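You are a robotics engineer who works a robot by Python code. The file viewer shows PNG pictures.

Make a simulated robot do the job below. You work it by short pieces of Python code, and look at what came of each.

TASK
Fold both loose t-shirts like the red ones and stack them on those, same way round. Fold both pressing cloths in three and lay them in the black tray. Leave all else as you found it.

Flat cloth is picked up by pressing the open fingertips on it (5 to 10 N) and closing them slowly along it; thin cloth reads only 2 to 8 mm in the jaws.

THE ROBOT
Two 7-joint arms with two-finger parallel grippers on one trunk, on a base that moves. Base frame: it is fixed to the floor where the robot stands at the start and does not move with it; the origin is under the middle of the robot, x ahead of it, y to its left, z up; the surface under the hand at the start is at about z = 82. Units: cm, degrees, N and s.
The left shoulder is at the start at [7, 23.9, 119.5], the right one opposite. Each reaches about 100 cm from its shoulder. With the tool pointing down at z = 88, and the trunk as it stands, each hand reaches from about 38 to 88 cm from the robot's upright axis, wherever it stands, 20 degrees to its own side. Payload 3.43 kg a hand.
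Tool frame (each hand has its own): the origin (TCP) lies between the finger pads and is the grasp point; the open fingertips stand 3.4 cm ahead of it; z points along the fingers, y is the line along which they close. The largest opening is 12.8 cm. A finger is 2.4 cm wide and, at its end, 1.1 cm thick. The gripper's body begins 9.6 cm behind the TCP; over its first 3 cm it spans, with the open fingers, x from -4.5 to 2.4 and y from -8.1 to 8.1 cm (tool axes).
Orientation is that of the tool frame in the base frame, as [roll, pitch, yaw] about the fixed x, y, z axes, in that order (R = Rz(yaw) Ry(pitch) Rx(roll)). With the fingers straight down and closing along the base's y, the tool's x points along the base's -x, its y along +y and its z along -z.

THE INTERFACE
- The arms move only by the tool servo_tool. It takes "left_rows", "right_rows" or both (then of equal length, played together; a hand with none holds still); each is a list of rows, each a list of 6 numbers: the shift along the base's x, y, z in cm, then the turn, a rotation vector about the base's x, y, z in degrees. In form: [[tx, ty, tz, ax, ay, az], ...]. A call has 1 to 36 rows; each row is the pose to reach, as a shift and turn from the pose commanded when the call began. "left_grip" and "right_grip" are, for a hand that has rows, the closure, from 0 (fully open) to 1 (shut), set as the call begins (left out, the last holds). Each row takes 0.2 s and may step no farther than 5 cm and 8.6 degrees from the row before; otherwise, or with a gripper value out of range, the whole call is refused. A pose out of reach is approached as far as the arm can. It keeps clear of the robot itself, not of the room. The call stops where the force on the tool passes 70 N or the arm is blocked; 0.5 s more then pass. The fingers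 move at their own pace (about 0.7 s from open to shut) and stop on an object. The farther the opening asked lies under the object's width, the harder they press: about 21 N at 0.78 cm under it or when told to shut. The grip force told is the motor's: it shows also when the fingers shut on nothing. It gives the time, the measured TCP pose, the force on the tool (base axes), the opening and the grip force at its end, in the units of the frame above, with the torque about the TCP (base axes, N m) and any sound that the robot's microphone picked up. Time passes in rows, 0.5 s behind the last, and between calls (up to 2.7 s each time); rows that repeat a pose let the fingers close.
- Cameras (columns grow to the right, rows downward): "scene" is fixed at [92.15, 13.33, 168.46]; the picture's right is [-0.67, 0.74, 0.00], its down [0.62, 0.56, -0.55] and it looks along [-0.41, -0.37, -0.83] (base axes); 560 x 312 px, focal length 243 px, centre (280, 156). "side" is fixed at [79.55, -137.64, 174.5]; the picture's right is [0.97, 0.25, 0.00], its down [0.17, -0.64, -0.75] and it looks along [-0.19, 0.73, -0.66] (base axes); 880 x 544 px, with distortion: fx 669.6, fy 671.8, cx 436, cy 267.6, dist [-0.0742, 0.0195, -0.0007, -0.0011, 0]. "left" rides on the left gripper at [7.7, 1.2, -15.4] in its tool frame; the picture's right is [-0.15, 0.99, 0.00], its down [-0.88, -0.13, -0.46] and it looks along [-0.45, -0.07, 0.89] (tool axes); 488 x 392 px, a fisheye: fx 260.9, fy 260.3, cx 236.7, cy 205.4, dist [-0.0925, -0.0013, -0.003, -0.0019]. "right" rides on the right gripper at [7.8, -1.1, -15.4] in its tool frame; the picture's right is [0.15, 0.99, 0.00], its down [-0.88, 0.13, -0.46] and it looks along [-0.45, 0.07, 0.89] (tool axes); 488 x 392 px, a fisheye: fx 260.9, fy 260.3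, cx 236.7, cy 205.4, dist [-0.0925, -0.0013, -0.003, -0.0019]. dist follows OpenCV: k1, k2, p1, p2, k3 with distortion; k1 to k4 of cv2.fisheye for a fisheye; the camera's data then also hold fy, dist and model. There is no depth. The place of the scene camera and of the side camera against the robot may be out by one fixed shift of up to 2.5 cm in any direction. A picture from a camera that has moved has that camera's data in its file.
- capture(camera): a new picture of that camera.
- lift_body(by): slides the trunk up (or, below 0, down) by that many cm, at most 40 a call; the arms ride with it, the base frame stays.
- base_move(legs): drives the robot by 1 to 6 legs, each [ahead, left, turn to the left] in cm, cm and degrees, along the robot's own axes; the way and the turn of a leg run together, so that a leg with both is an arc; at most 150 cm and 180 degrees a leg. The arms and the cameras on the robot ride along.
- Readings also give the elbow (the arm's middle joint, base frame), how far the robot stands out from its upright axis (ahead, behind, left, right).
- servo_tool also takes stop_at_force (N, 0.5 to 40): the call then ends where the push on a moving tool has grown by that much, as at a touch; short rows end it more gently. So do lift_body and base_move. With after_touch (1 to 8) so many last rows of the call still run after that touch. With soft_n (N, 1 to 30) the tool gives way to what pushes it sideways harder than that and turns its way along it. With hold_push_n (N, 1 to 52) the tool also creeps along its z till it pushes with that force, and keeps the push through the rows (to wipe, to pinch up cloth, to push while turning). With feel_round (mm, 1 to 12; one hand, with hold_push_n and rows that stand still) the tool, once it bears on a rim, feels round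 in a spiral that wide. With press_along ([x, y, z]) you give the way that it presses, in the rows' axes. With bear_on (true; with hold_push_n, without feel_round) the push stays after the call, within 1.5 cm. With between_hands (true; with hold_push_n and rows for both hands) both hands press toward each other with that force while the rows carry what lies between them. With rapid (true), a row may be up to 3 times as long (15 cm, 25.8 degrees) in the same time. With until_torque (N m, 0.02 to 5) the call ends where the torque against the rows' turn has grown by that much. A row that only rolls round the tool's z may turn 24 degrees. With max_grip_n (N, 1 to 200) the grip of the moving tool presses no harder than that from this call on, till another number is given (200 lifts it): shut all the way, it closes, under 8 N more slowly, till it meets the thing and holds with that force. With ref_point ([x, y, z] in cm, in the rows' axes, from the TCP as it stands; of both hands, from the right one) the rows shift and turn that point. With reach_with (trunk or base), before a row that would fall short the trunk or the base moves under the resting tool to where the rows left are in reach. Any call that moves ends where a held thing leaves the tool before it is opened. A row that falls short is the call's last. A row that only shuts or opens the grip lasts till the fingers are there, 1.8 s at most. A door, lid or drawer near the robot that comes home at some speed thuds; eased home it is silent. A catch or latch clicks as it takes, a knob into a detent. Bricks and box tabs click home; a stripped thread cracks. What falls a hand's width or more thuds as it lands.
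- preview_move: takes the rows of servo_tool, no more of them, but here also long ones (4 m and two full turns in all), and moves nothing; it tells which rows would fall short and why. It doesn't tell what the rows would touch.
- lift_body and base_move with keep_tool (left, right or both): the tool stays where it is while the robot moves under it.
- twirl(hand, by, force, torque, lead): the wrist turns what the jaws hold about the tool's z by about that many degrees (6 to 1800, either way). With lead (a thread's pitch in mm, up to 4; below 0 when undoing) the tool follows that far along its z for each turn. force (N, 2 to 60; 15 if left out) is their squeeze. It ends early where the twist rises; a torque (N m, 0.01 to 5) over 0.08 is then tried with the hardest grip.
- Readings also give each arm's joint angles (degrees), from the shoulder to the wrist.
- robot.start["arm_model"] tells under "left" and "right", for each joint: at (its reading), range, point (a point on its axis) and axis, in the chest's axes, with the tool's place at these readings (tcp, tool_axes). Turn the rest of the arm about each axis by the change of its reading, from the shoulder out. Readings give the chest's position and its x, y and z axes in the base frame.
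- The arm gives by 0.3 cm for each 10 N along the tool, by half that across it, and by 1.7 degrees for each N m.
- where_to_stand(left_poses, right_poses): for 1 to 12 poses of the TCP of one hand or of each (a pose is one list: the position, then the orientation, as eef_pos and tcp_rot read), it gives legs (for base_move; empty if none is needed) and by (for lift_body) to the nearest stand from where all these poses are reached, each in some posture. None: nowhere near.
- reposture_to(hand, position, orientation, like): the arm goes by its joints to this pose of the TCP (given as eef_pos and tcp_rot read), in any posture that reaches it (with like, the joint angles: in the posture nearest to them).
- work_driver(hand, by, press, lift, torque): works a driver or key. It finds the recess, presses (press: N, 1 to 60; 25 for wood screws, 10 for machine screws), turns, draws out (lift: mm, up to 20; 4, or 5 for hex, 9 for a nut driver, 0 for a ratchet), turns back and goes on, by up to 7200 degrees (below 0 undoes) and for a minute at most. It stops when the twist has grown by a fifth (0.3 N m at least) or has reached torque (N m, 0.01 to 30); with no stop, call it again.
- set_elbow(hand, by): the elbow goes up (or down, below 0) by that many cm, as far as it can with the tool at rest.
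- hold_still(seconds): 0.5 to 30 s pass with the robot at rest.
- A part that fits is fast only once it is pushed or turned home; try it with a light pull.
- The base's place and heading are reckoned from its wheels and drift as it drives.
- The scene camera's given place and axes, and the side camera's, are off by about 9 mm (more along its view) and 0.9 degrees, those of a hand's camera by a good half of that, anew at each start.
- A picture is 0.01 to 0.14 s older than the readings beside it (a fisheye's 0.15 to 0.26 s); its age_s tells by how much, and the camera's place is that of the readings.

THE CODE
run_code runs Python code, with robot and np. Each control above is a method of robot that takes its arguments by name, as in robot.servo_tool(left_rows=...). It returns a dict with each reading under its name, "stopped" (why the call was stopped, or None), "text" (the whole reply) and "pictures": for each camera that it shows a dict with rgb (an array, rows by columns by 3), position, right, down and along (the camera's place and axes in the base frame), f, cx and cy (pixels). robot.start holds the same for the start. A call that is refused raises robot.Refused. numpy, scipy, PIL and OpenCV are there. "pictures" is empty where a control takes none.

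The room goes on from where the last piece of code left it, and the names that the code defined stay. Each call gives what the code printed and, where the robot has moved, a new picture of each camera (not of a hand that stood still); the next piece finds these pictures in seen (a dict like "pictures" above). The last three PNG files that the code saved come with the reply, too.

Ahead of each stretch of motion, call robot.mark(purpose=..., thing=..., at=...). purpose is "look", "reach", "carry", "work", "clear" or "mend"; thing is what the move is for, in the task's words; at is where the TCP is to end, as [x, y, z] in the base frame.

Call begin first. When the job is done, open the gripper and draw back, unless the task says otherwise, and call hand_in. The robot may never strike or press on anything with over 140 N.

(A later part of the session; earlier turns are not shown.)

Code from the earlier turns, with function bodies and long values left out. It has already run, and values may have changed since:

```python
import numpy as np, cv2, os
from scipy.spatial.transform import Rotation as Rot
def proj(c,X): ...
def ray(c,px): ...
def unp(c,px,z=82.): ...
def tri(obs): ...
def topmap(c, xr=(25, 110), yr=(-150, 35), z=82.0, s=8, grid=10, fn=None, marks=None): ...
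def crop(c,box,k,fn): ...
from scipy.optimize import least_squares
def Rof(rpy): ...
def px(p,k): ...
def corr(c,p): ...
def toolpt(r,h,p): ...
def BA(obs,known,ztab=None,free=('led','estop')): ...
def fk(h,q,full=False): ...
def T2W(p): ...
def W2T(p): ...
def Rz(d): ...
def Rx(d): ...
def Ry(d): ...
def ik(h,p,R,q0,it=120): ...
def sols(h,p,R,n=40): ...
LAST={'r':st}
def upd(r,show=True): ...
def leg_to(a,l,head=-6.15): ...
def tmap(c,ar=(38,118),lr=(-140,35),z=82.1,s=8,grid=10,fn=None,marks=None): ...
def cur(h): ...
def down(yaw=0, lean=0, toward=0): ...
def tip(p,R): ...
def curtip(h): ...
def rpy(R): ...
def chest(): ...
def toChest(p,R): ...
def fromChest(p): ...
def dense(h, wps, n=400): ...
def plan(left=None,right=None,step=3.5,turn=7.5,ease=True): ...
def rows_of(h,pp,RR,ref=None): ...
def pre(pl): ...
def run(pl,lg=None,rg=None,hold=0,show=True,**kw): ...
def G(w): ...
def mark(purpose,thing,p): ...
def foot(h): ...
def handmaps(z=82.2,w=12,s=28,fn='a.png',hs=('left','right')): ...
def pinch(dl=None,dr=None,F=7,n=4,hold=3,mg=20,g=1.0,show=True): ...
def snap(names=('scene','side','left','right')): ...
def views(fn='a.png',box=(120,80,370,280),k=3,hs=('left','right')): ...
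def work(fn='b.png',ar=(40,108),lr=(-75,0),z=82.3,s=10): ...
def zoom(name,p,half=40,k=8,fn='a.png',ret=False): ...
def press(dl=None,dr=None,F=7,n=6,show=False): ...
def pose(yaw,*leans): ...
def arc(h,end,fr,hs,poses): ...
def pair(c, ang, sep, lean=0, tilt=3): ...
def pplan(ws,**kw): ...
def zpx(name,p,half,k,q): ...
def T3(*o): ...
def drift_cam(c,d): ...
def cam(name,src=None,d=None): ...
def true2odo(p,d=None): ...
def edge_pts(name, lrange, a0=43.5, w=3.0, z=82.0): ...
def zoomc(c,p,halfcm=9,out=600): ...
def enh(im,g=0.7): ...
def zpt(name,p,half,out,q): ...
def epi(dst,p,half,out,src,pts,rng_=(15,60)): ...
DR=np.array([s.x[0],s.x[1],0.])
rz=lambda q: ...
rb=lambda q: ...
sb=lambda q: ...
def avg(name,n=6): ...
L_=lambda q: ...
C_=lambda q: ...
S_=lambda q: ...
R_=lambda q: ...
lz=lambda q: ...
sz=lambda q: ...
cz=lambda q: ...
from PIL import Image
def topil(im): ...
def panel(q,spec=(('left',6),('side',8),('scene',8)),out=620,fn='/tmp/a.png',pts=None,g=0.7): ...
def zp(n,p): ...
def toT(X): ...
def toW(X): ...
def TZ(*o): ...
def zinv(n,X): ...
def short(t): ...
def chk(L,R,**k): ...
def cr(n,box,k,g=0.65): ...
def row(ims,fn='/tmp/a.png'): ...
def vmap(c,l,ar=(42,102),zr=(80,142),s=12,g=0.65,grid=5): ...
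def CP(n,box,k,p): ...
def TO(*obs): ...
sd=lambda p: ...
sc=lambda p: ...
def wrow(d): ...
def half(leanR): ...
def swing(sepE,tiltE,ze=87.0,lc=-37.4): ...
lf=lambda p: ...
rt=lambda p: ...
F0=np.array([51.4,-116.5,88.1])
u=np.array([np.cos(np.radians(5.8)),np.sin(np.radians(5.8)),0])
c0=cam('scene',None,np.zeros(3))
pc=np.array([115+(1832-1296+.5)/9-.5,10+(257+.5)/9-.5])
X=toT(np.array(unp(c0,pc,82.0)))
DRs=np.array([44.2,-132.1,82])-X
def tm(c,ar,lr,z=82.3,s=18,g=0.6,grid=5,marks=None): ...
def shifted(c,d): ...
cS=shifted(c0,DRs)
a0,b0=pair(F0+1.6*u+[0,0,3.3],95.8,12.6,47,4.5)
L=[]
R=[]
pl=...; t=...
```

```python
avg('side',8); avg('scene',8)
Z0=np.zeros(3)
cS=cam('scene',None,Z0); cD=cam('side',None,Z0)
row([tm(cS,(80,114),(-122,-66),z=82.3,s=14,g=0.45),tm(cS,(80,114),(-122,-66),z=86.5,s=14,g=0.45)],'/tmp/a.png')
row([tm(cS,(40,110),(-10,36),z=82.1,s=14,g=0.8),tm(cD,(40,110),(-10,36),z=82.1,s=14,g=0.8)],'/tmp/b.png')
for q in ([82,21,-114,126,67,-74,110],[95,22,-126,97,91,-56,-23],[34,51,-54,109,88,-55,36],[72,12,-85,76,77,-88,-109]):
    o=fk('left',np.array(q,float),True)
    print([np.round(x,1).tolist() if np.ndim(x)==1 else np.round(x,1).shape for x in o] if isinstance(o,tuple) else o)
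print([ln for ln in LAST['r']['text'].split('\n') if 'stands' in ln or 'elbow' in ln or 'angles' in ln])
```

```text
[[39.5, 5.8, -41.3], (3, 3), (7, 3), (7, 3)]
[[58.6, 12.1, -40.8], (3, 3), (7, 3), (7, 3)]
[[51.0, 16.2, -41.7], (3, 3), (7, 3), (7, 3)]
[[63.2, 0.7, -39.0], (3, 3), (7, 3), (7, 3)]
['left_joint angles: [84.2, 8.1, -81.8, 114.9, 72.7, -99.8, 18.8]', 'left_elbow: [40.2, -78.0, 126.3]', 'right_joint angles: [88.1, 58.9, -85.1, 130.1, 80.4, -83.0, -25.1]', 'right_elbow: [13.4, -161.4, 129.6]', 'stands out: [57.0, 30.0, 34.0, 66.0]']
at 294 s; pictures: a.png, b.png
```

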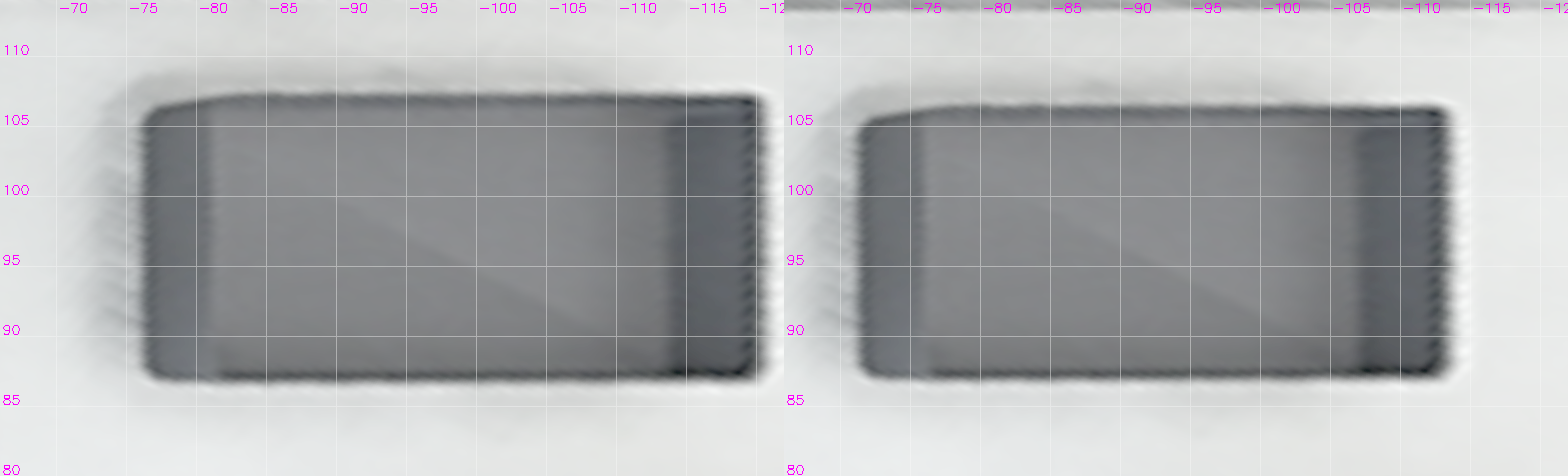

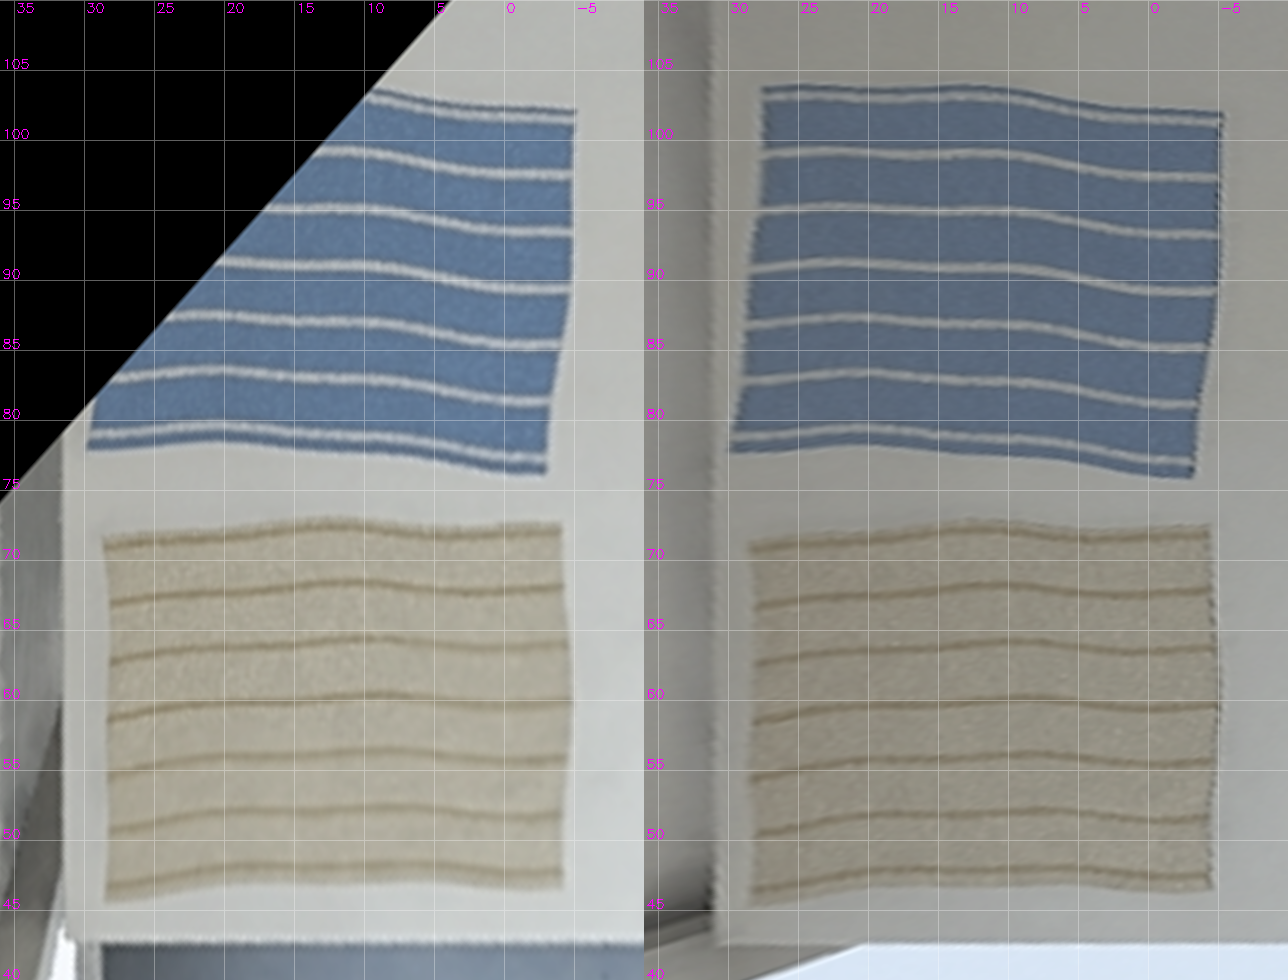

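```python
mark('reach','pressing cloth',(56,-27,105))
r=upd(robot.base_move(legs=[leg_to(5,-20)]))
print([ln for ln in LAST['r']['text'].split('\n') if 'stands' in ln or 'elbow' in ln])
snap(); avg('left',4); avg('right',4)
print(curtip('left')[0],curtip('right')[0])
row([tm(cam('left'),(38,110),(-25,36),z=82.1,s=11,g=0.8),tm(cam('right'),(38,110),(-25,36),z=82.1,s=11,g=0.8)],'/tmp/b.png')
```

```text
stopped: None | t 298.6
  left T [ 55.68 -26.51 108.38] rot [165.8, 4.1, 88.0] F [-0.4, 0.7, 0.0] gap 2.44 gf 0.1 q [84, 8, -82, 115, 73, -100, 19]
  right T [ 57.39 -44.92 108.38] rot [-166.3, 4.5, -89.5] F [1.2, 1.4, 0.0] gap 2.43 gf 0.1 q [88, 59, -85, 130, 81, -83, -25]
   robot x, y, heading: [3.71, -19.17, -6.7] | chest position: [4.22, -19.41, 130.09]
['left_elbow: [56.2, 1.8, 126.3]', 'right_elbow: [28.8, -81.2, 129.6]', 'stands out: [57.0, 30.0, 34.0, 66.0]']
[ 56.52914964 -26.68212104 105.09232128] [ 58.16247591 -44.569267   105.08691586]
at 299 s; pictures: scene, right, left, side, b.png
```

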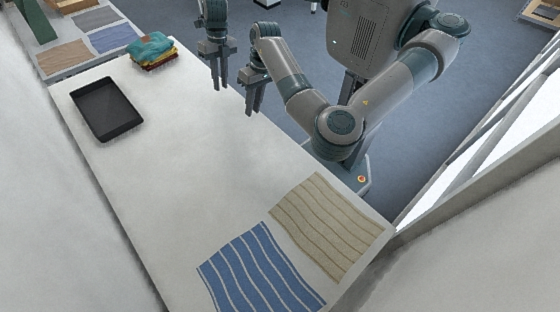

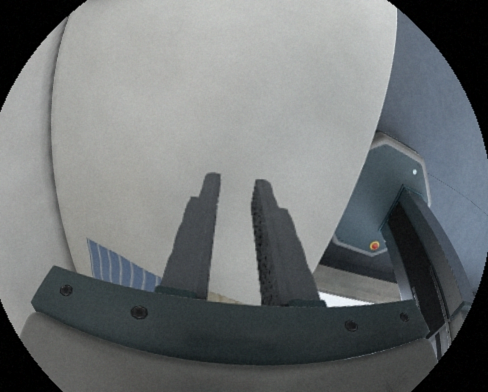

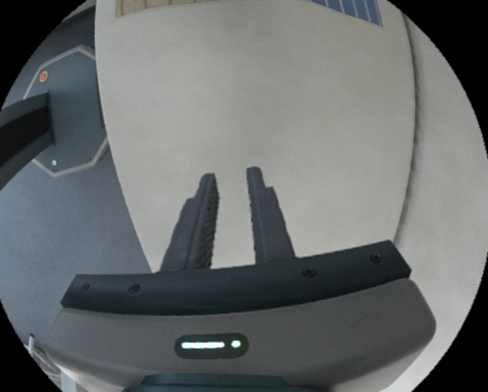

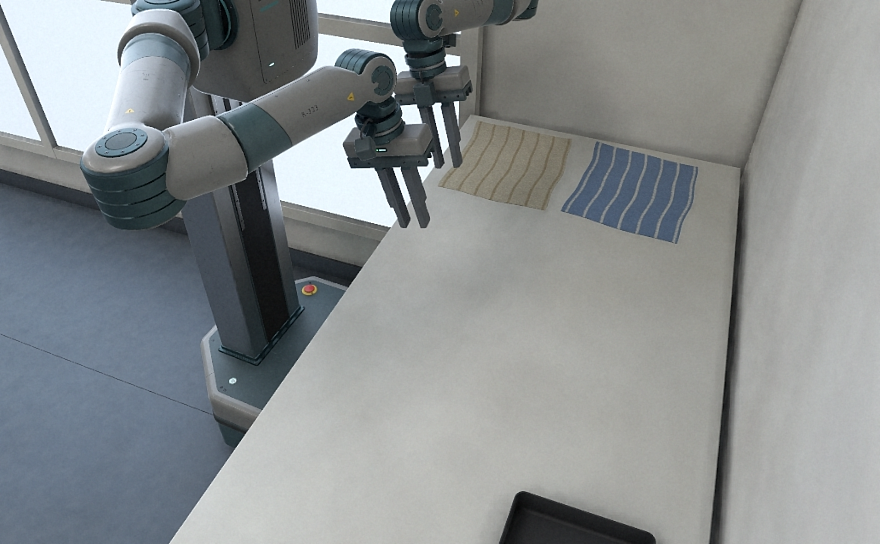

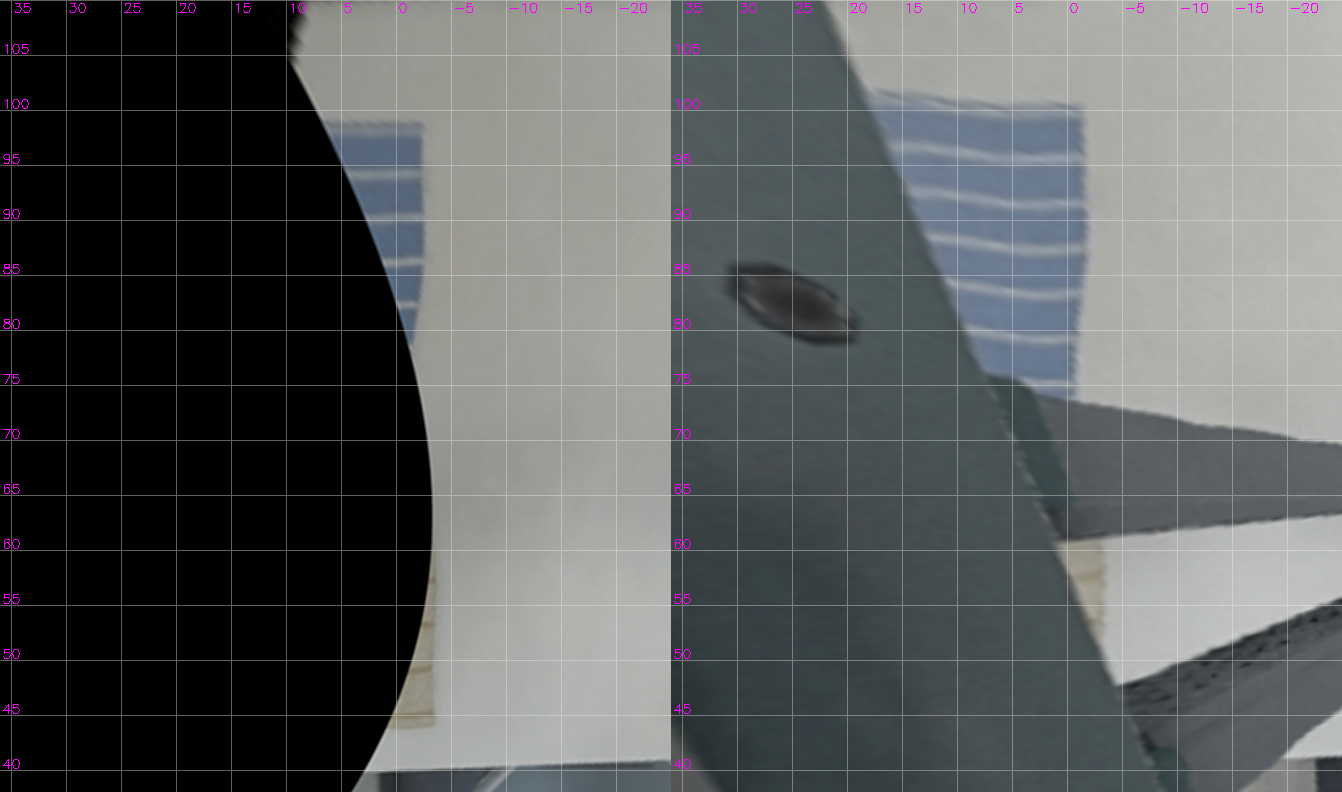

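```python
avg('side',6); avg('scene',8)
row([cr('side',(385,140,475,240),8,0.8),cr('scene',(200,65,275,125),12,0.8)])
r=LAST['r']
cS=cam('scene',None,Z0); cD=cam('side',None,Z0)
for h in ('left','right'):
    for sy in (1,-1):
        p=toolpt(r,h,[0,sy*(1.22+0.55),3.4])
        a=(np.array(proj(cD,p)).ravel()[:2]-[385,140]+.5)*8; b=(np.array(proj(cS,p)).ravel()[:2]-[200,65]+.5)*12+[720,0]
        print(h,sy,np.round(toT(p),2),np.round(a),np.round(b))
```

```text
left 1 [ 58.24 -26.53 105.53] [560. 151.] [1369.  601.]
left -1 [ 54.82 -26.84 104.66] [418. 159.] [1456.  558.]
right 1 [ 56.45 -44.74 104.67] [182. 608.] [1060.  278.]
right -1 [ 59.87 -44.4  105.5 ] [339. 604.] [971. 312.]
at 299 s; pictures: a.png
```

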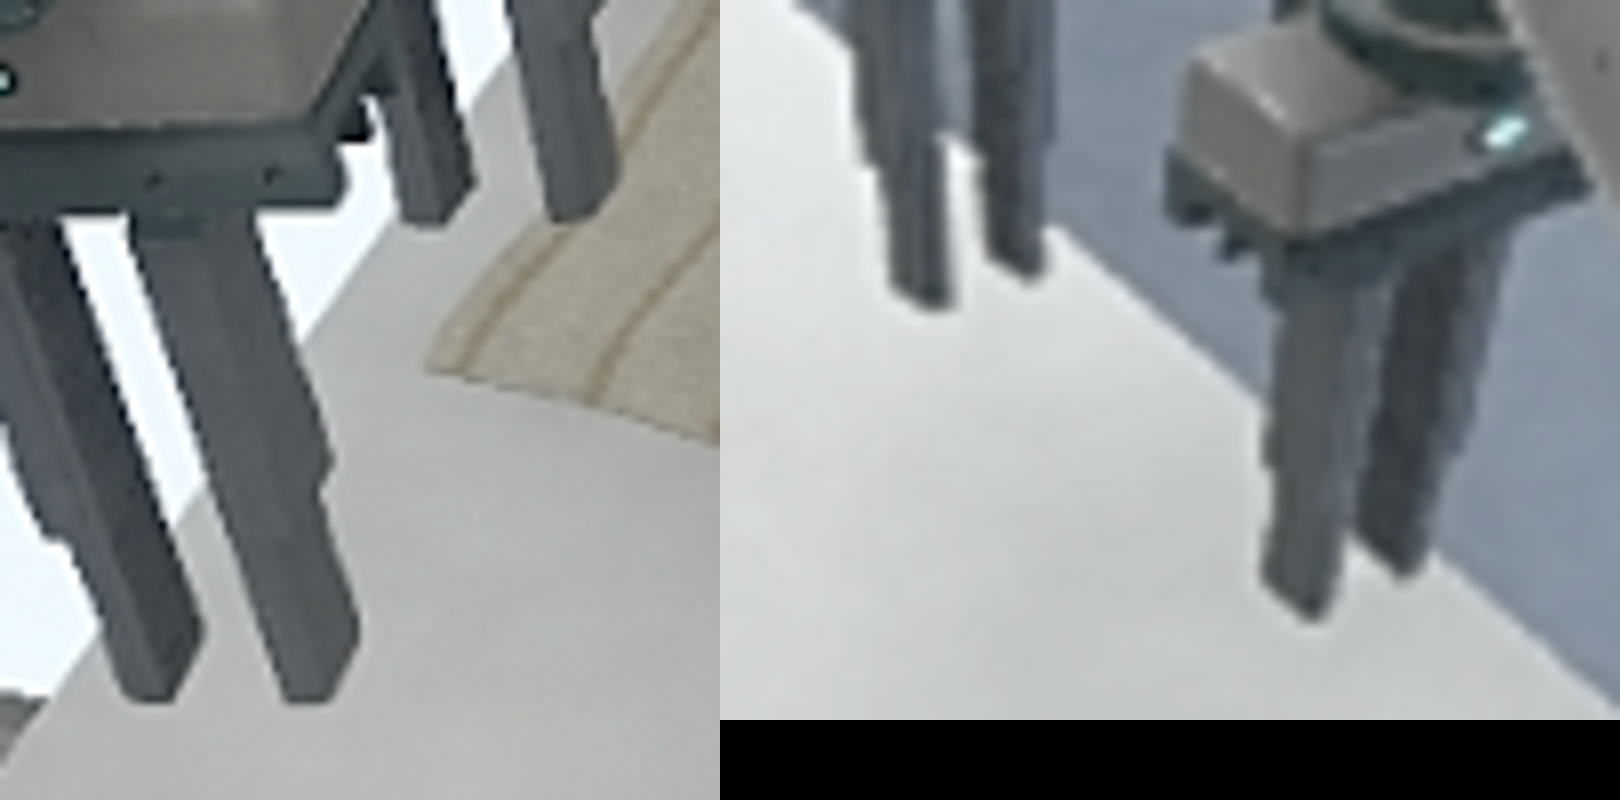

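```python
XF=np.zeros(3)  # da, dl, dtheta (deg) about table point (60,-20)
def xcam(c,x=None):
    x=XF if x is None else x
    c=dict(c); th=np.radians(x[2]); Rm=np.array([[np.cos(th),-np.sin(th),0],[np.sin(th),np.cos(th),0],[0,0,1]])
    o=toW(np.array([60.,-20,0])); d=toW(np.array([x[0],x[1],0.]))
    c['position']=Rm@(np.array(c['position'])-o)+o+d
    for k in ('right','down','along'): c[k]=Rm@np.array(c[k])
    return c
def xpt(p,x=None):
    x=XF if x is None else x
    th=np.radians(x[2]); Rm=np.array([[np.cos(th),-np.sin(th)],[np.sin(th),np.cos(th)]])
    return Rm@(np.array(p[:2],float)-[60,-20])+[60,-20]+x[:2]
def fc(n): return xcam(cam(n,None,Z0))
ob=[('left',1,(587,198),(1298,595)),('left',-1,(440,203),(1390,552)),('right',1,(163,668),(1012,255)),('right',-1,(322,668),(918,290))]
def resid(x):
    e=[]
    for h,sy,a,b in ob:
        p=toolpt(r,h,[0,sy*(1.22+0.55),3.4])
        e+=list(((np.array(proj(xcam(cD,x),p)).ravel()[:2]-[385,140]+.5)*8-a)/8/5)
        e+=list(((np.array(proj(xcam(cS,x),p)).ravel()[:2]-[200,65]+.5)*12+[720,0]-b)/12/2.8)
    e+=list((xpt((46.4,-4.1),x)-(44.0,-3.4))*1.0); e+=list((xpt((102.2,-5.1),x)-(99.8,-1.9))*0.6)
    return e
s=least_squares(resid,np.zeros(3)); XF=s.x; print(XF,np.round(s.fun,2))
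for p in ((46.4,-4.1),(72.5,-3.9),(71.4,28.7),(45.5,28.5)): print(np.round(xpt(p),2))
```

```text
[-1.66162515  1.75758173  2.57852367] [-0.01  0.06 -0.03 -0.16  0.11  0.06 -0.04 -0.07  0.22 -0.25  0.19  0.11
  0.16 -0.24  0.23  0.    0.04  0.43  0.02  0.26]
[44.04 -2.97]
[70.1 -1.6]
[67.54 30.92]
[41.67 29.56]
at 299 s; pictures: none, as the robot has not moved
```

```python
for q in ([82,21,-114,126,67,-74,110],[34,51,-54,109,88,-55,36]):
    o=fk('left',np.array(q,float),True); print(np.round(o[2][3],1),np.round(o[3][3],1))
class CF:
    def __init__(s,O,ang): s.O=np.array(O,float); s.ang=ang; t=np.radians(ang); s.ua=np.array([np.cos(t),np.sin(t)]); s.ul=np.array([-np.sin(t),np.cos(t)])
    def p(s,x,y,z): return np.r_[s.O+x*s.ua+y*s.ul,z]
cf=CF((57.07,-2.4),3.7)
def two(cf,y,z,lean=0,hw=11.6,leftnear=True,dy=(0,0),leanF=None):
    # lean>0: body toward +l
    A=cf.ang; lf_=lean if leanF is None else leanF
    def ln(v): return (abs(v),A+90 if v>=0 else A+270)
    if leftnear:
        return (cf.p(-hw,y+dy[0],z),pose(A,ln(lean))),(cf.p(hw,y+dy[1],z),pose(A+180,ln(lf_)))
    return (cf.p(hw,y+dy[1],z),pose(A-180,ln(lf_))),(cf.p(-hw,y+dy[0],z),pose(A,ln(lean)))
def LR(ws): return [w[0] for w in ws],[w[1] for w in ws]
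reach=[(((50,-16,97),pose(-42,(6,180))),((65,-24,98),pose(140,(6,180)))),two(cf,0.2,88),two(cf,1.15,83.6)]
D=31
rest=[two(cf,2.4,82.2),two(cf,-8,83.2),two(cf,2.6-D,83.2),two(cf,4.5-D,86.5,10),two(cf,10.8-D,89,25),two(cf,17.8-D,84.2,35,leanF=28),two(cf,24-D,84,15),two(cf,31.3-D,84),two(cf,21.7-D,89,-22),two(cf,14.6-D,84.2,-35),two(cf,9-D,84.2,-15)]
pl,t=chk(*LR(reach),step=5,turn=8.5,ease=False); print(t)
def longchk(ws):
    # few long rows
    rows={}
    for i,h in enumerate(('left','right')):
        p0,R0=cur(h); rr=[]
        for w in ws:
            p,Rm=w[i]; p=np.array(p,float)-3.4*Rm[:,2]
            dv=toW(p)-toW(p0); rv=Rot.from_matrix(Rm@R0.T).as_rotvec(degrees=True); rv=toW(rv)-toW(np.zeros(3))
            rr.append([float(v) for v in np.r_[dv,rv]])
        rows[h+'_rows']=rr
    return short(robot.preview_move(**rows)['text'])
print(longchk(reach+rest))
```

```text
[47.2 36.7 -6.9] [-0.3  0.4 -0.9]
[ 24.6  55.7 -23. ] [-0.4 -0.4 -0.8]
OK
OK
at 299 s; pictures: scene, side
```

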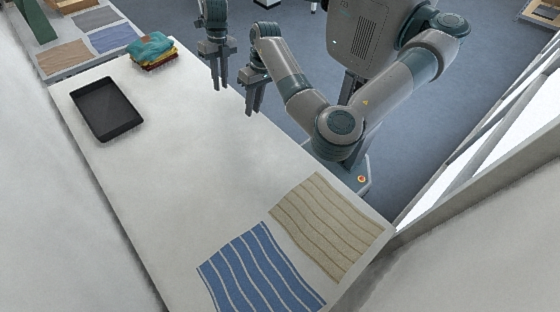

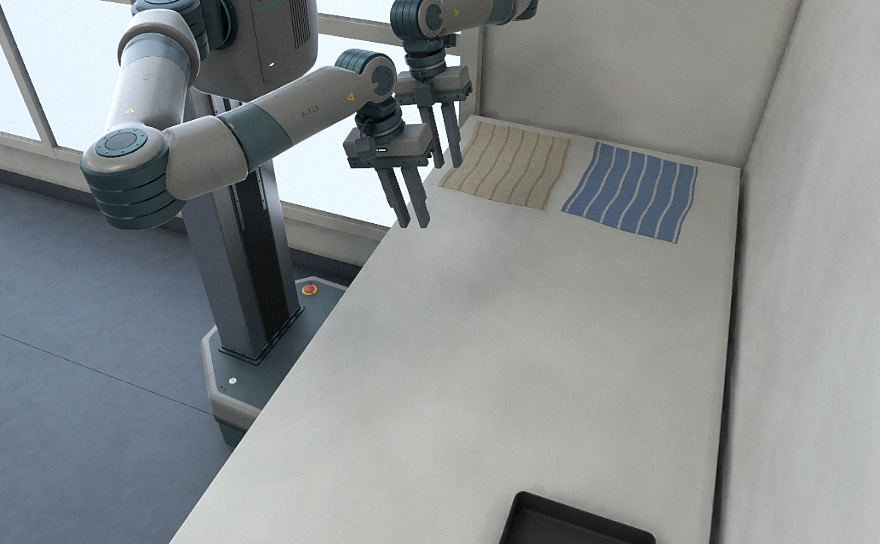

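```python
row([cr('side',(380,0,620,260),3.4,0.8),cr('scene',(340,20,560,312),3,0.8)])
```

```text
at 299 s; pictures: a.png
```

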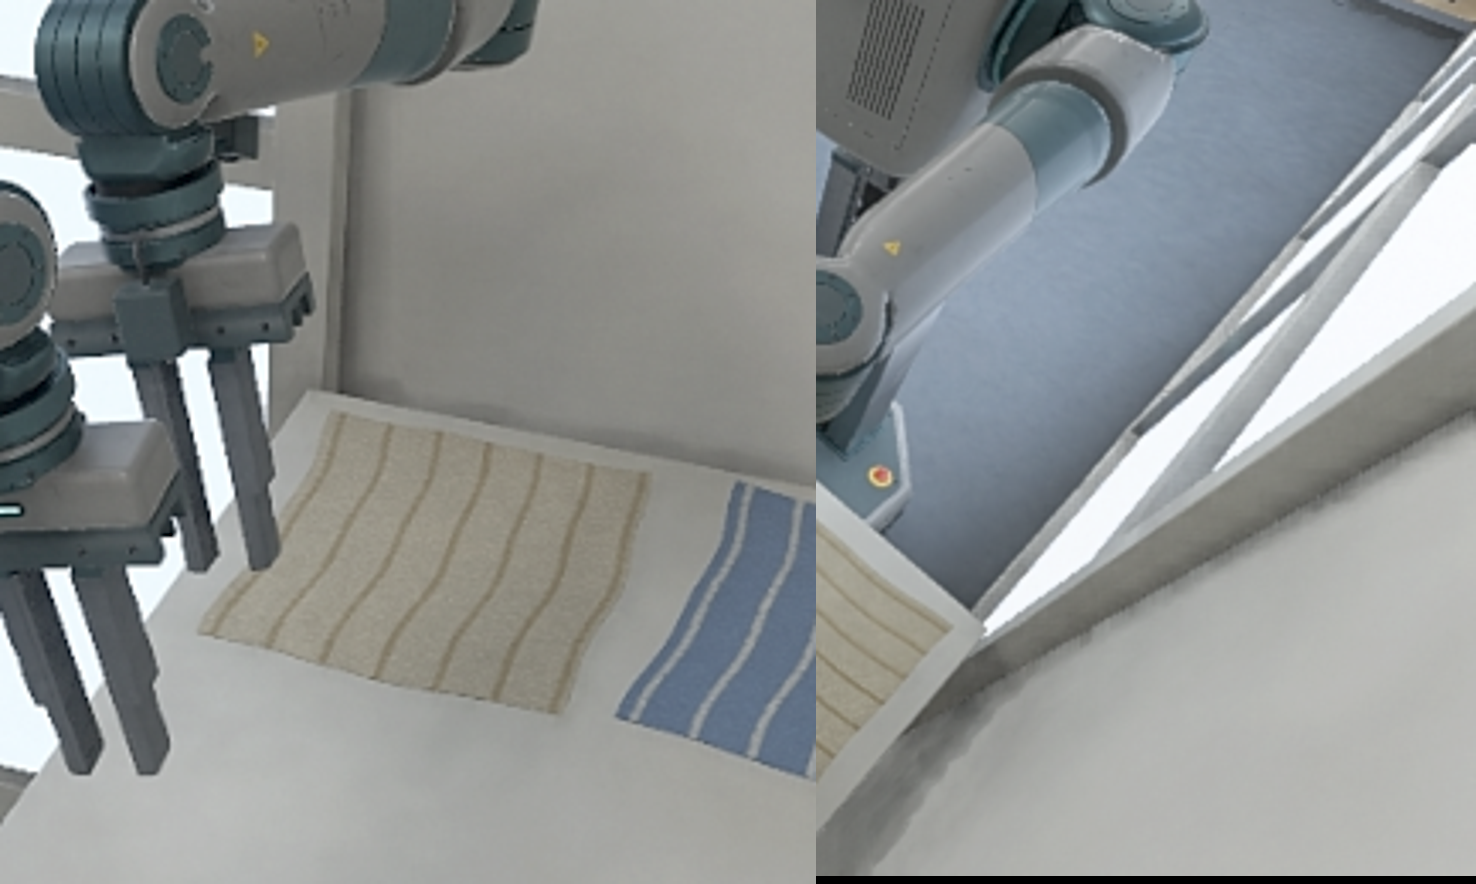

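```python
def hray(c,px):
    o,d=np.array(c['position']),np.array(ray(c,np.array(px,float))).ravel()[-3:]
    return toT(o)[:2],(toT(o+d)-toT(o))[:2]
def isect(a,b):
    t=np.linalg.solve(np.array([a[1],-b[1]]).T,b[0]-a[0]); return a[0]+t[0]*a[1]
sp=lambda p:(380+p[0]/3.4,p[1]/3.4); cp=lambda p:(340+(p[0]-816)/3,20+p[1]/3)
for nm,a,b in (('front far',(272,300),(1300,408)),('front near',(328,300),(1300,430)),('wall junction',(345,300),(1300,505))):
    X=isect(hray(cD,sp(a)),hray(cS,cp(b))); print(nm,np.round(X,1),np.round(xpt(X),1))
print('floor line',[np.round(toT(np.array(unp(cS,np.array(cp(p)),0.))),1) for p in ((975,608),(1130,432),(1415,100))])
```

```text
front far [38.6 32.9] [34.6 33.6]
front near [43.3 33. ] [39.2 33.9]
wall junction [43.6 36.6] [39.4 37.5]
floor line [array([-4.6, 34.8,  0. ]), array([-76.8,  35.1,   0. ]), array([-296.4,   34.2,    0. ])]
at 299 s; pictures: none, as the robot has not moved
```

```python
mark('reach','pressing cloth',(50,-29.5,105))
b0=np.array([5.74,-18.66])
r=upd(robot.base_move(legs=[leg_to(-0.5,-21.5,-6.7)]))
def two(cf,y,z,lean=0,hw=11.6,dy=(0,0),leanN=None,tilt=0):
    # left hand far, right hand near; lean>0: body toward +l ; dy=(left,right)
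    A=cf.ang; ln_=lean if leanN is None else leanN
    def ln(v): return (abs(v),A+90 if v>=0 else A+270)
    return (cf.p(hw,y+dy[0],z),pose(A-180,(tilt,A+180),ln(lean))),(cf.p(-hw,y+dy[1],z),pose(A,ln(ln_)))
reach=[(((63,-19,98),pose(-132,(6,180))),((47,-27,98),pose(48,(6,180)))),two(cf,-1.0,89),two(cf,1.15,84.5)]
rest=[two(cf,2.4,82.2),two(cf,-8,83.2),two(cf,2.6-D,83.2),two(cf,4.5-D,86.5,10),two(cf,10.8-D,89,25,leanN=20),two(cf,17.8-D,84.2,35,leanN=28),two(cf,24-D,84,15,leanN=10),two(cf,31.3-D,84),two(cf,21.7-D,89,-20),two(cf,14.6-D,84.2,-28,leanN=-35),two(cf,9-D,84.2,-10)]
pl,t=chk(*LR(reach),step=3.6,turn=7.5); print(t)
print(longchk(reach+rest))
```

```text
stopped: None | t 300.6
  left T [ 49.49 -29.01 108.34] rot [165.9, 4.2, 88.1] F [-0.7, 0.1, -0.2] gap 2.44 gf 0.1 q [84, 8, -82, 115, 73, -100, 19]
  right T [ 51.22 -47.44 108.37] rot [-166.4, 4.4, -89.4] F [-0.1, 1.5, 0.4] gap 2.43 gf 0.0 q [88, 59, -85, 130, 81, -83, -25]
   robot x, y, heading: [-3.06, -21.23, -6.4] | chest position: [-2.2, -21.33, 130.09]
OK
OK
at 301 s; pictures: scene, right, left, side
```

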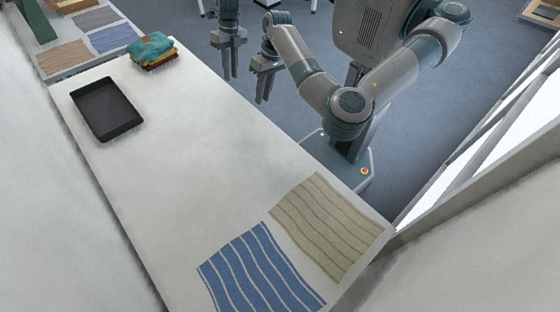

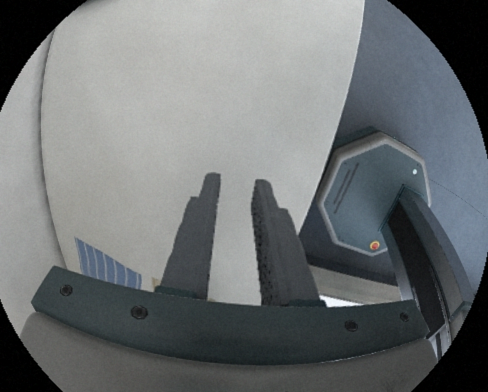

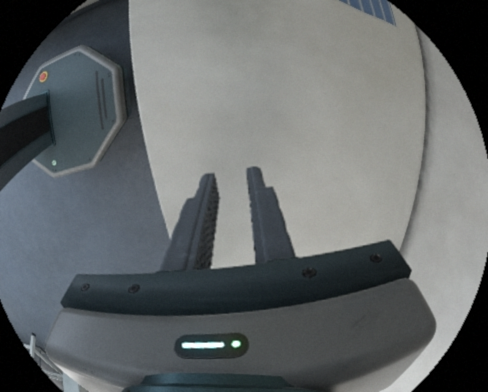

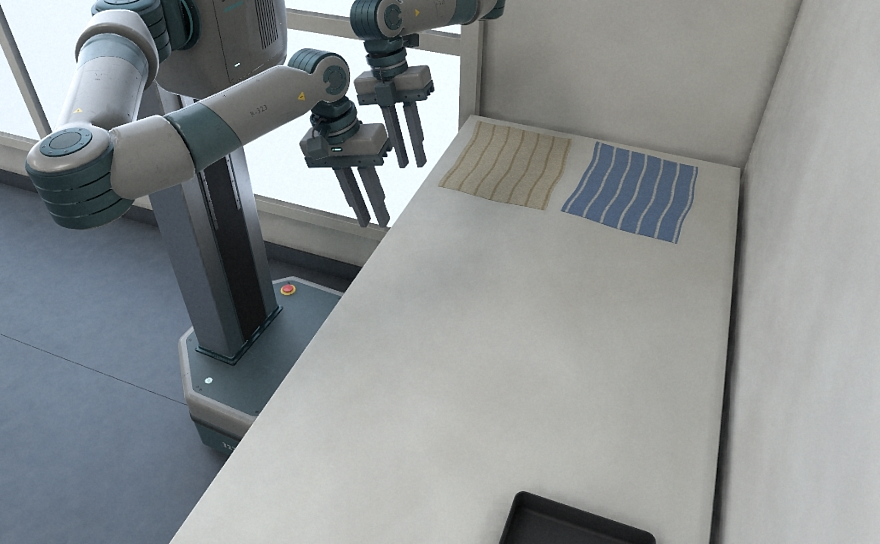

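```python
o=fk('left',np.array(LAST['r']['left_joint angles'],float),True)
J=o[2]; print(np.round(J,1)); print(np.round(o[0],1))
Sh=J[1]; El=J[3]; Wr=J[5]
Lu=np.linalg.norm(El-Sh); Lf=np.linalg.norm(Wr-El); wo=o[1].T@(Wr-o[0]); print(Lu,Lf,wo)
def elbmax(tp,Rm):
    r=LAST['r']; ch=np.array(r['chest position']); ax=np.array(r['chest axes'])
    S=toT(ch+Sh@ax); Wp=np.array(tp,float)-3.4*Rm[:,2]+Rm@wo
    d=np.linalg.norm(Wp-S); n=(Wp-S)/d; x=min((Lu**2+d**2-Lf**2)/(2*d),Lu); rad=np.sqrt(max(Lu**2-x**2,0))
    e=np.array([0,1,0])-n[1]*n; e/=np.linalg.norm(e)
    return np.round(S+x*n+rad*e,1),round(d,1)
for w in reach+rest: print(np.round(w[0][0],1),elbmax(*w[0]))
```

```text
[[ 6.7 16.5  0. ]
 [ 6.7 24.1  0. ]
 [19.4 26.  -1.3]
 [49.4 27.  -3.8]
 [49.5 15.8 -2.2]
 [43.2 -5.9  1.4]
 [44.6 -6.2 -3.9]]
[ 49.3  -7.1 -21.3]
42.96646725347208 33.8185671959147 [-4.17595065e-05 -3.00335875e-03 -2.36004990e+01]
[ 63 -19  98] (array([ 48.5,  12.7, 126. ]), np.float64(57.7))
[68.7 -2.6 89. ] (array([ 44.9,  20.8, 121.4]), np.float64(63.6))
[68.6 -0.5 84.5] (array([ 43.9,  21.4, 118.9]), np.float64(64.5))
[68.5  0.7 82.2] (array([ 43.4,  21.8, 117.7]), np.float64(65.0))
[69.2 -9.6 83.2] (array([ 46.4,  14.2, 117.5]), np.float64(66.5))
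[ 70.5 -30.   83.2] (array([ 46.9,  -6.9, 117.6]), np.float64(74.2))
[ 70.4 -28.1  86.5] (array([ 48.4,   1.9, 118.9]), np.float64(70.4))
[ 69.9 -21.8  89. ] (array([ 46.9,  14.3, 119.4]), np.float64(65.8))
[ 69.5 -14.8  84.2] (array([ 43.2,  20.9, 116.1]), np.float64(66.0))
[69.1 -8.6 84. ] (array([ 44.2,  20.3, 118. ]), np.float64(65.0))
[68.6 -1.4 84. ] (array([ 44.2,  20.8, 118.6]), np.float64(64.7))
[ 69.2 -10.9  89. ] (array([ 48.5,   5.6, 119.7]), np.float64(68.7))
[ 69.7 -18.   84.2] (array([ 46. ,  -9. , 116.5]), np.float64(75.1))
[ 70.1 -23.6  84.2] (array([ 47.5,  -4.4, 117.8]), np.float64(73.2))
at 301 s; pictures: none, as the robot has not moved
```

```python
pl,t=chk(*LR(reach),step=3.6,turn=7.5)
mark('reach','pressing cloth',reach[-1][0][0])
r=run(pl,lg=G(2.8),rg=G(2.8))
print(toT(np.array(r['left_elbow'])))
snap(); handmaps(z=82.1,w=8,s=40,fn='/tmp/a.png')
```

```text
stopped: None | t 305.4
  left T [68.55 -0.57 87.91] rot [179.8, 0.3, -2.3] F [0.4, 0.0, -0.5] gap 2.85 gf 0.0 q [75, 31, -93, 77, 80, -77, -128]
  right T [45.33 -2.04 87.93] rot [-179.9, -0.1, 177.8] F [0.0, -0.1, -0.5] gap 2.83 gf 0.1 q [66, -8, -92, 86, 66, -90, 91]
   left joints allow a turn about the tool's z of: [40.0, -320.0] | right joints allow a turn about the tool's z of: [100.0, -260.0] | robot x, y, heading: [-3.07, -21.24, -6.4] | chest position: [-2.17, -21.01, 130.05]
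[ 43.84673752  21.52123623 120.        ]
at 305 s; pictures: scene, right, left, side, a.png
```

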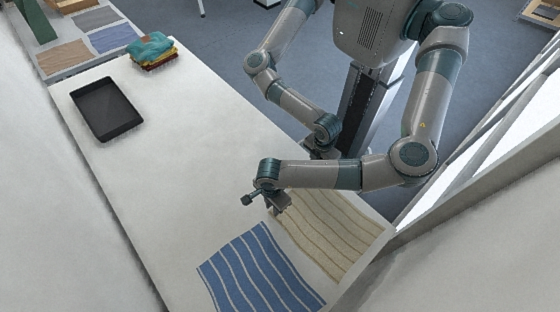

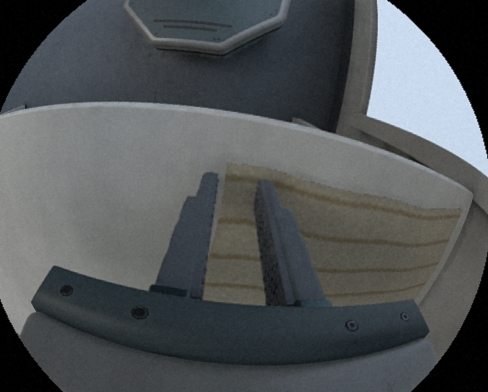

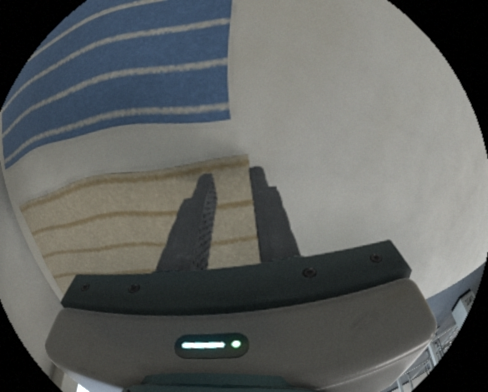

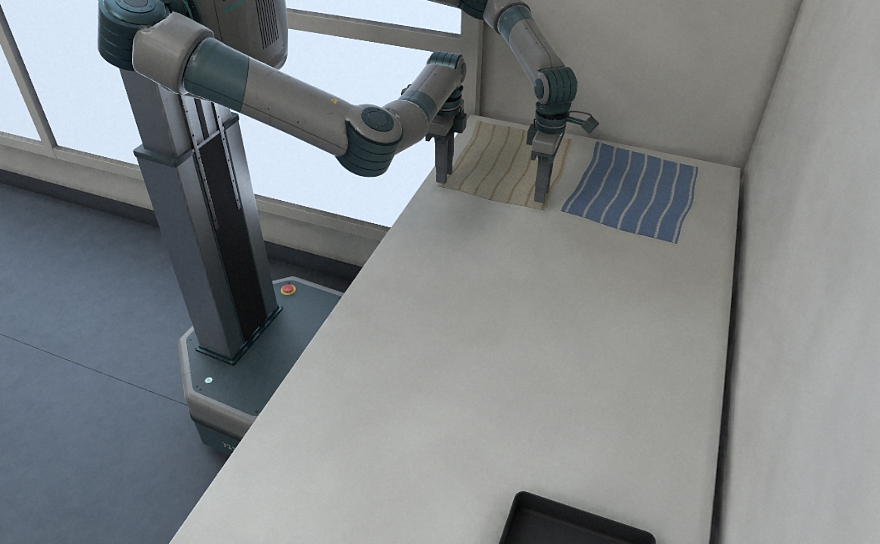

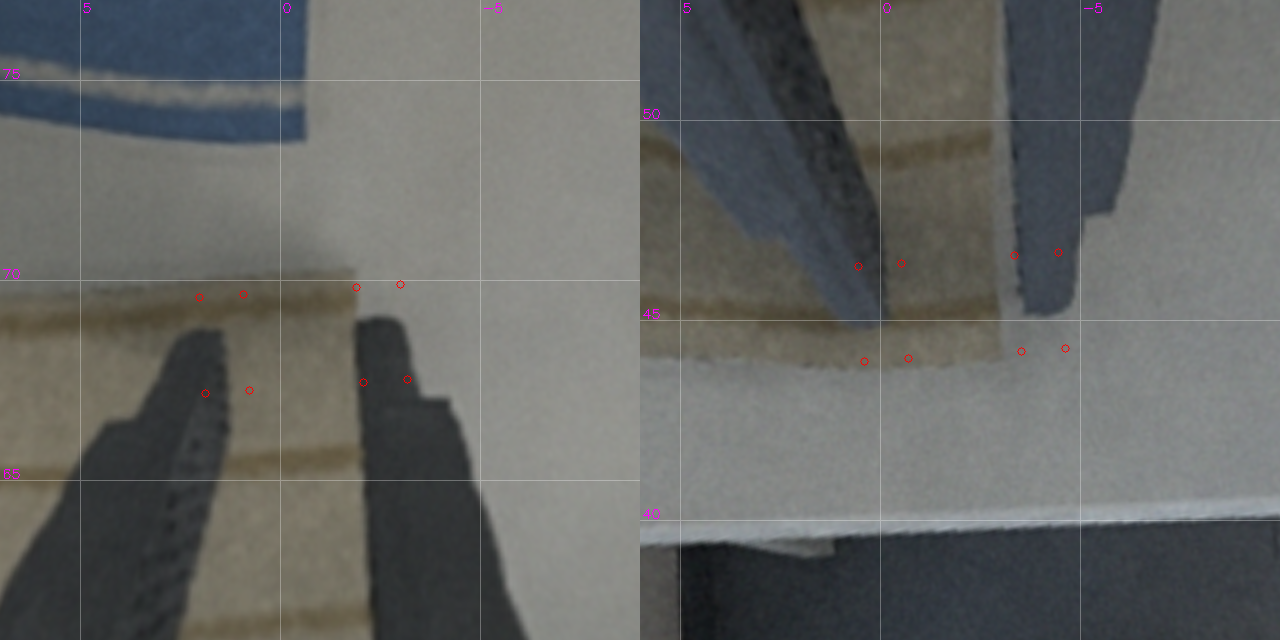

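```python
pL,RL_=curtip('left'); pR,RR2=curtip('right')
pl,t=chk([((pL[0]+0.05,pL[1]+0.45,82.7),pose(cf.ang-180))],[((pR[0]+0.1,pR[1]+0.85,82.8),pose(cf.ang))],step=1.0,turn=5)
r=run(pl,show=False)
r=press((0,0,0),(0,0,0),F=7,n=6,show=True)
r=pinch((-0.07,1.0,0),(-0.07,1.0,0),F=7,n=4,hold=3,mg=200)
snap(); views('/tmp/a.png')
```

```text
stopped: None | t 307.8
  left T [68.59 -0.19 85.52] rot [-179.9, -0.2, -2.8] F [-0.6, 0.6, 8.8] gap 2.85 gf 0.1 q [73, 30, -93, 75, 78, -75, -130]
  right T [45.37 -1.14 85.82] rot [-179.9, 0.0, 177.3] F [-0.5, -1.2, 7.8] gap 2.83 gf 0.0 q [64, -10, -93, 82, 65, -88, 90]
   left joints allow a turn about the tool's z of: [40.0, -310.0] | right joints allow a turn about the tool's z of: [100.0, -260.0] | robot x, y, heading: [-3.07, -21.24, -6.4] | chest position: [-2.37, -21.06, 130.08]
stopped: None | t 309.7
  left T [68.53  0.69 85.53] rot [179.7, -0.2, -2.9] F [-2.0, -1.4, 8.3] gap 0.0 gf 2.1 q [73, 31, -93, 75, 78, -75, -131]
  right T [45.34 -0.16 85.83] rot [-179.7, 0.2, 177.4] F [1.3, -0.8, 7.3] gap 0.0 gf 16.5 q [64, -11, -93, 81, 64, -88, 89]
   left joints allow a turn about the tool's z of: [40.0, -310.0] | right joints allow a turn about the tool's z of: [100.0, -260.0] | robot x, y, heading: [-3.07, -21.24, -6.4] | chest position: [-2.37, -21.07, 130.07]
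at 310 s; pictures: scene, right, left, side, a.png
```

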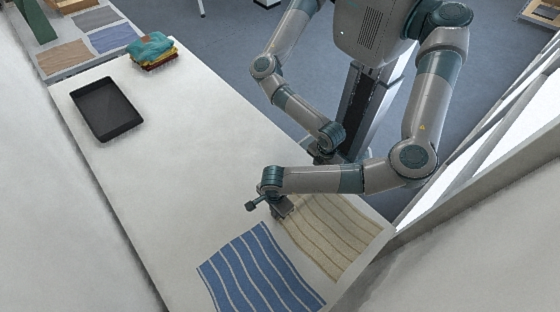

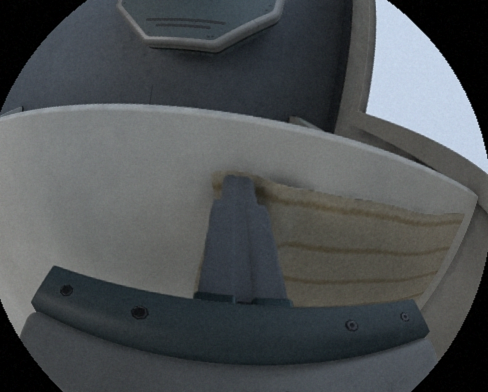

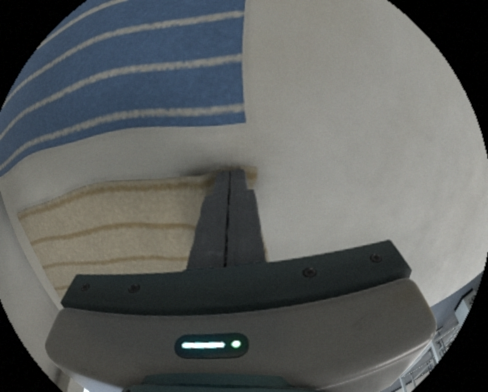

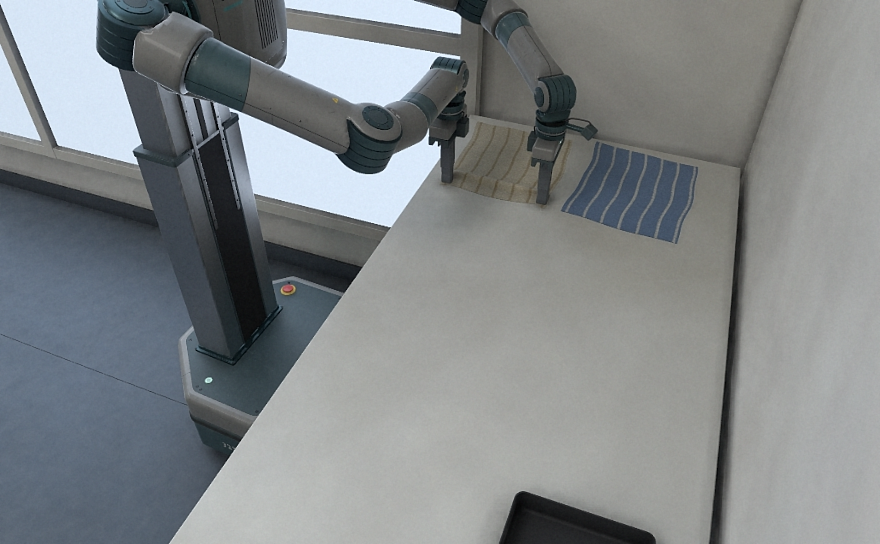

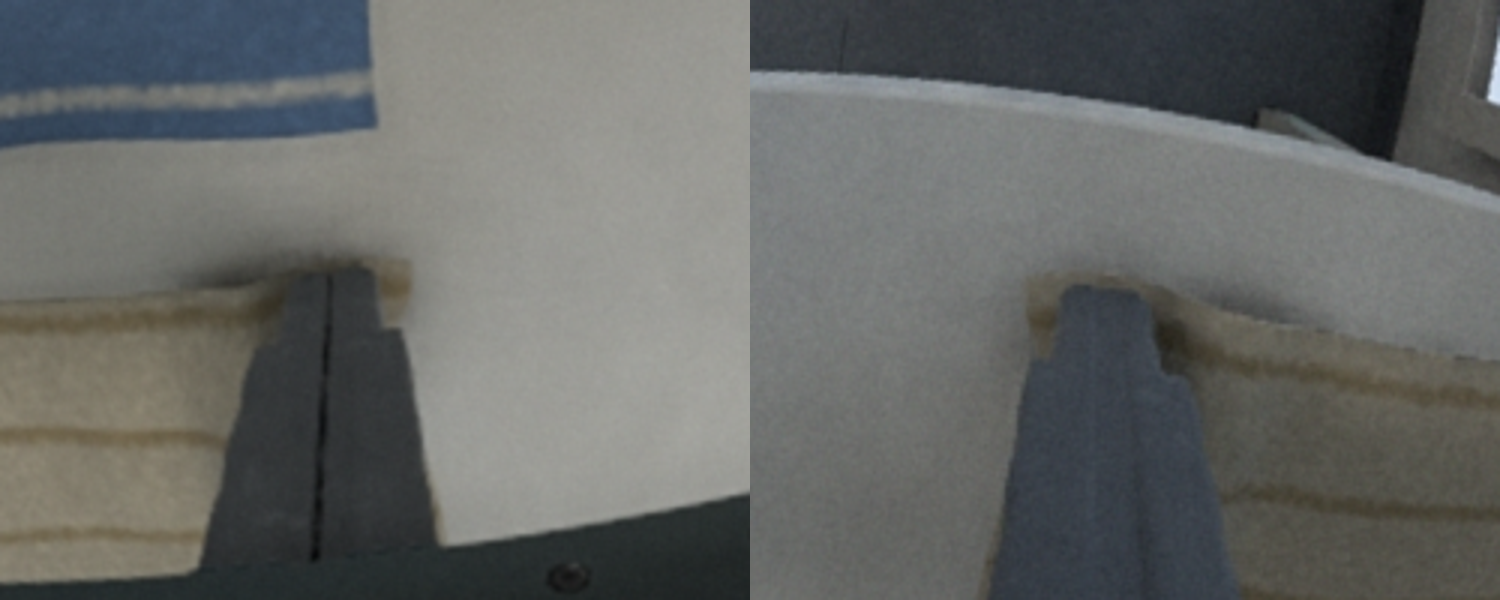

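```python
pL,RL_=curtip('left'); pR,RR2=curtip('right')
dv=np.r_[-30.0*cf.ul,0]
pl,t=chk([(pL+dv,RL_)],[(pR+dv,RR2)],step=2.2,turn=5); print(t)
if t=='OK':
    mark('work','pressing cloth',pL+dv)
    r=run(pl,hold_push_n=5)
snap(); avg('side',6); avg('scene',6)
row([tm(fc('side'),(38,78),(-40,6),z=82.1,s=18,g=0.9),tm(fc('scene'),(38,78),(-40,6),z=82.1,s=18,g=0.9)],'/tmp/b.png')
handmaps(z=82.1,w=8,s=40,fn='/tmp/a.png')
```

```text
OK
stopped: None | t 313.3
  left T [ 70.46 -29.19  85.54] rot [-179.9, -0.1, -2.9] F [-1.7, 1.7, 5.5] gap 0.0 gf 1.1 q [72, -7, -89, 42, 75, -78, -126]
  right T [ 47.35 -30.15  85.8 ] rot [179.9, 0.3, 177.4] F [1.0, 2.2, 6.4] gap 0.0 gf 16.3 q [64, 29, -91, 114, 63, -87, 82]
   left joints allow a turn about the tool's z of: [40.0, -300.0] | right joints allow a turn about the tool's z of: [110.0, -270.0] | robot x, y, heading: [-3.07, -21.24, -6.4] | chest position: [-2.33, -21.29, 130.06]
at 313 s; pictures: scene, right, left, side, b.png, a.png
```

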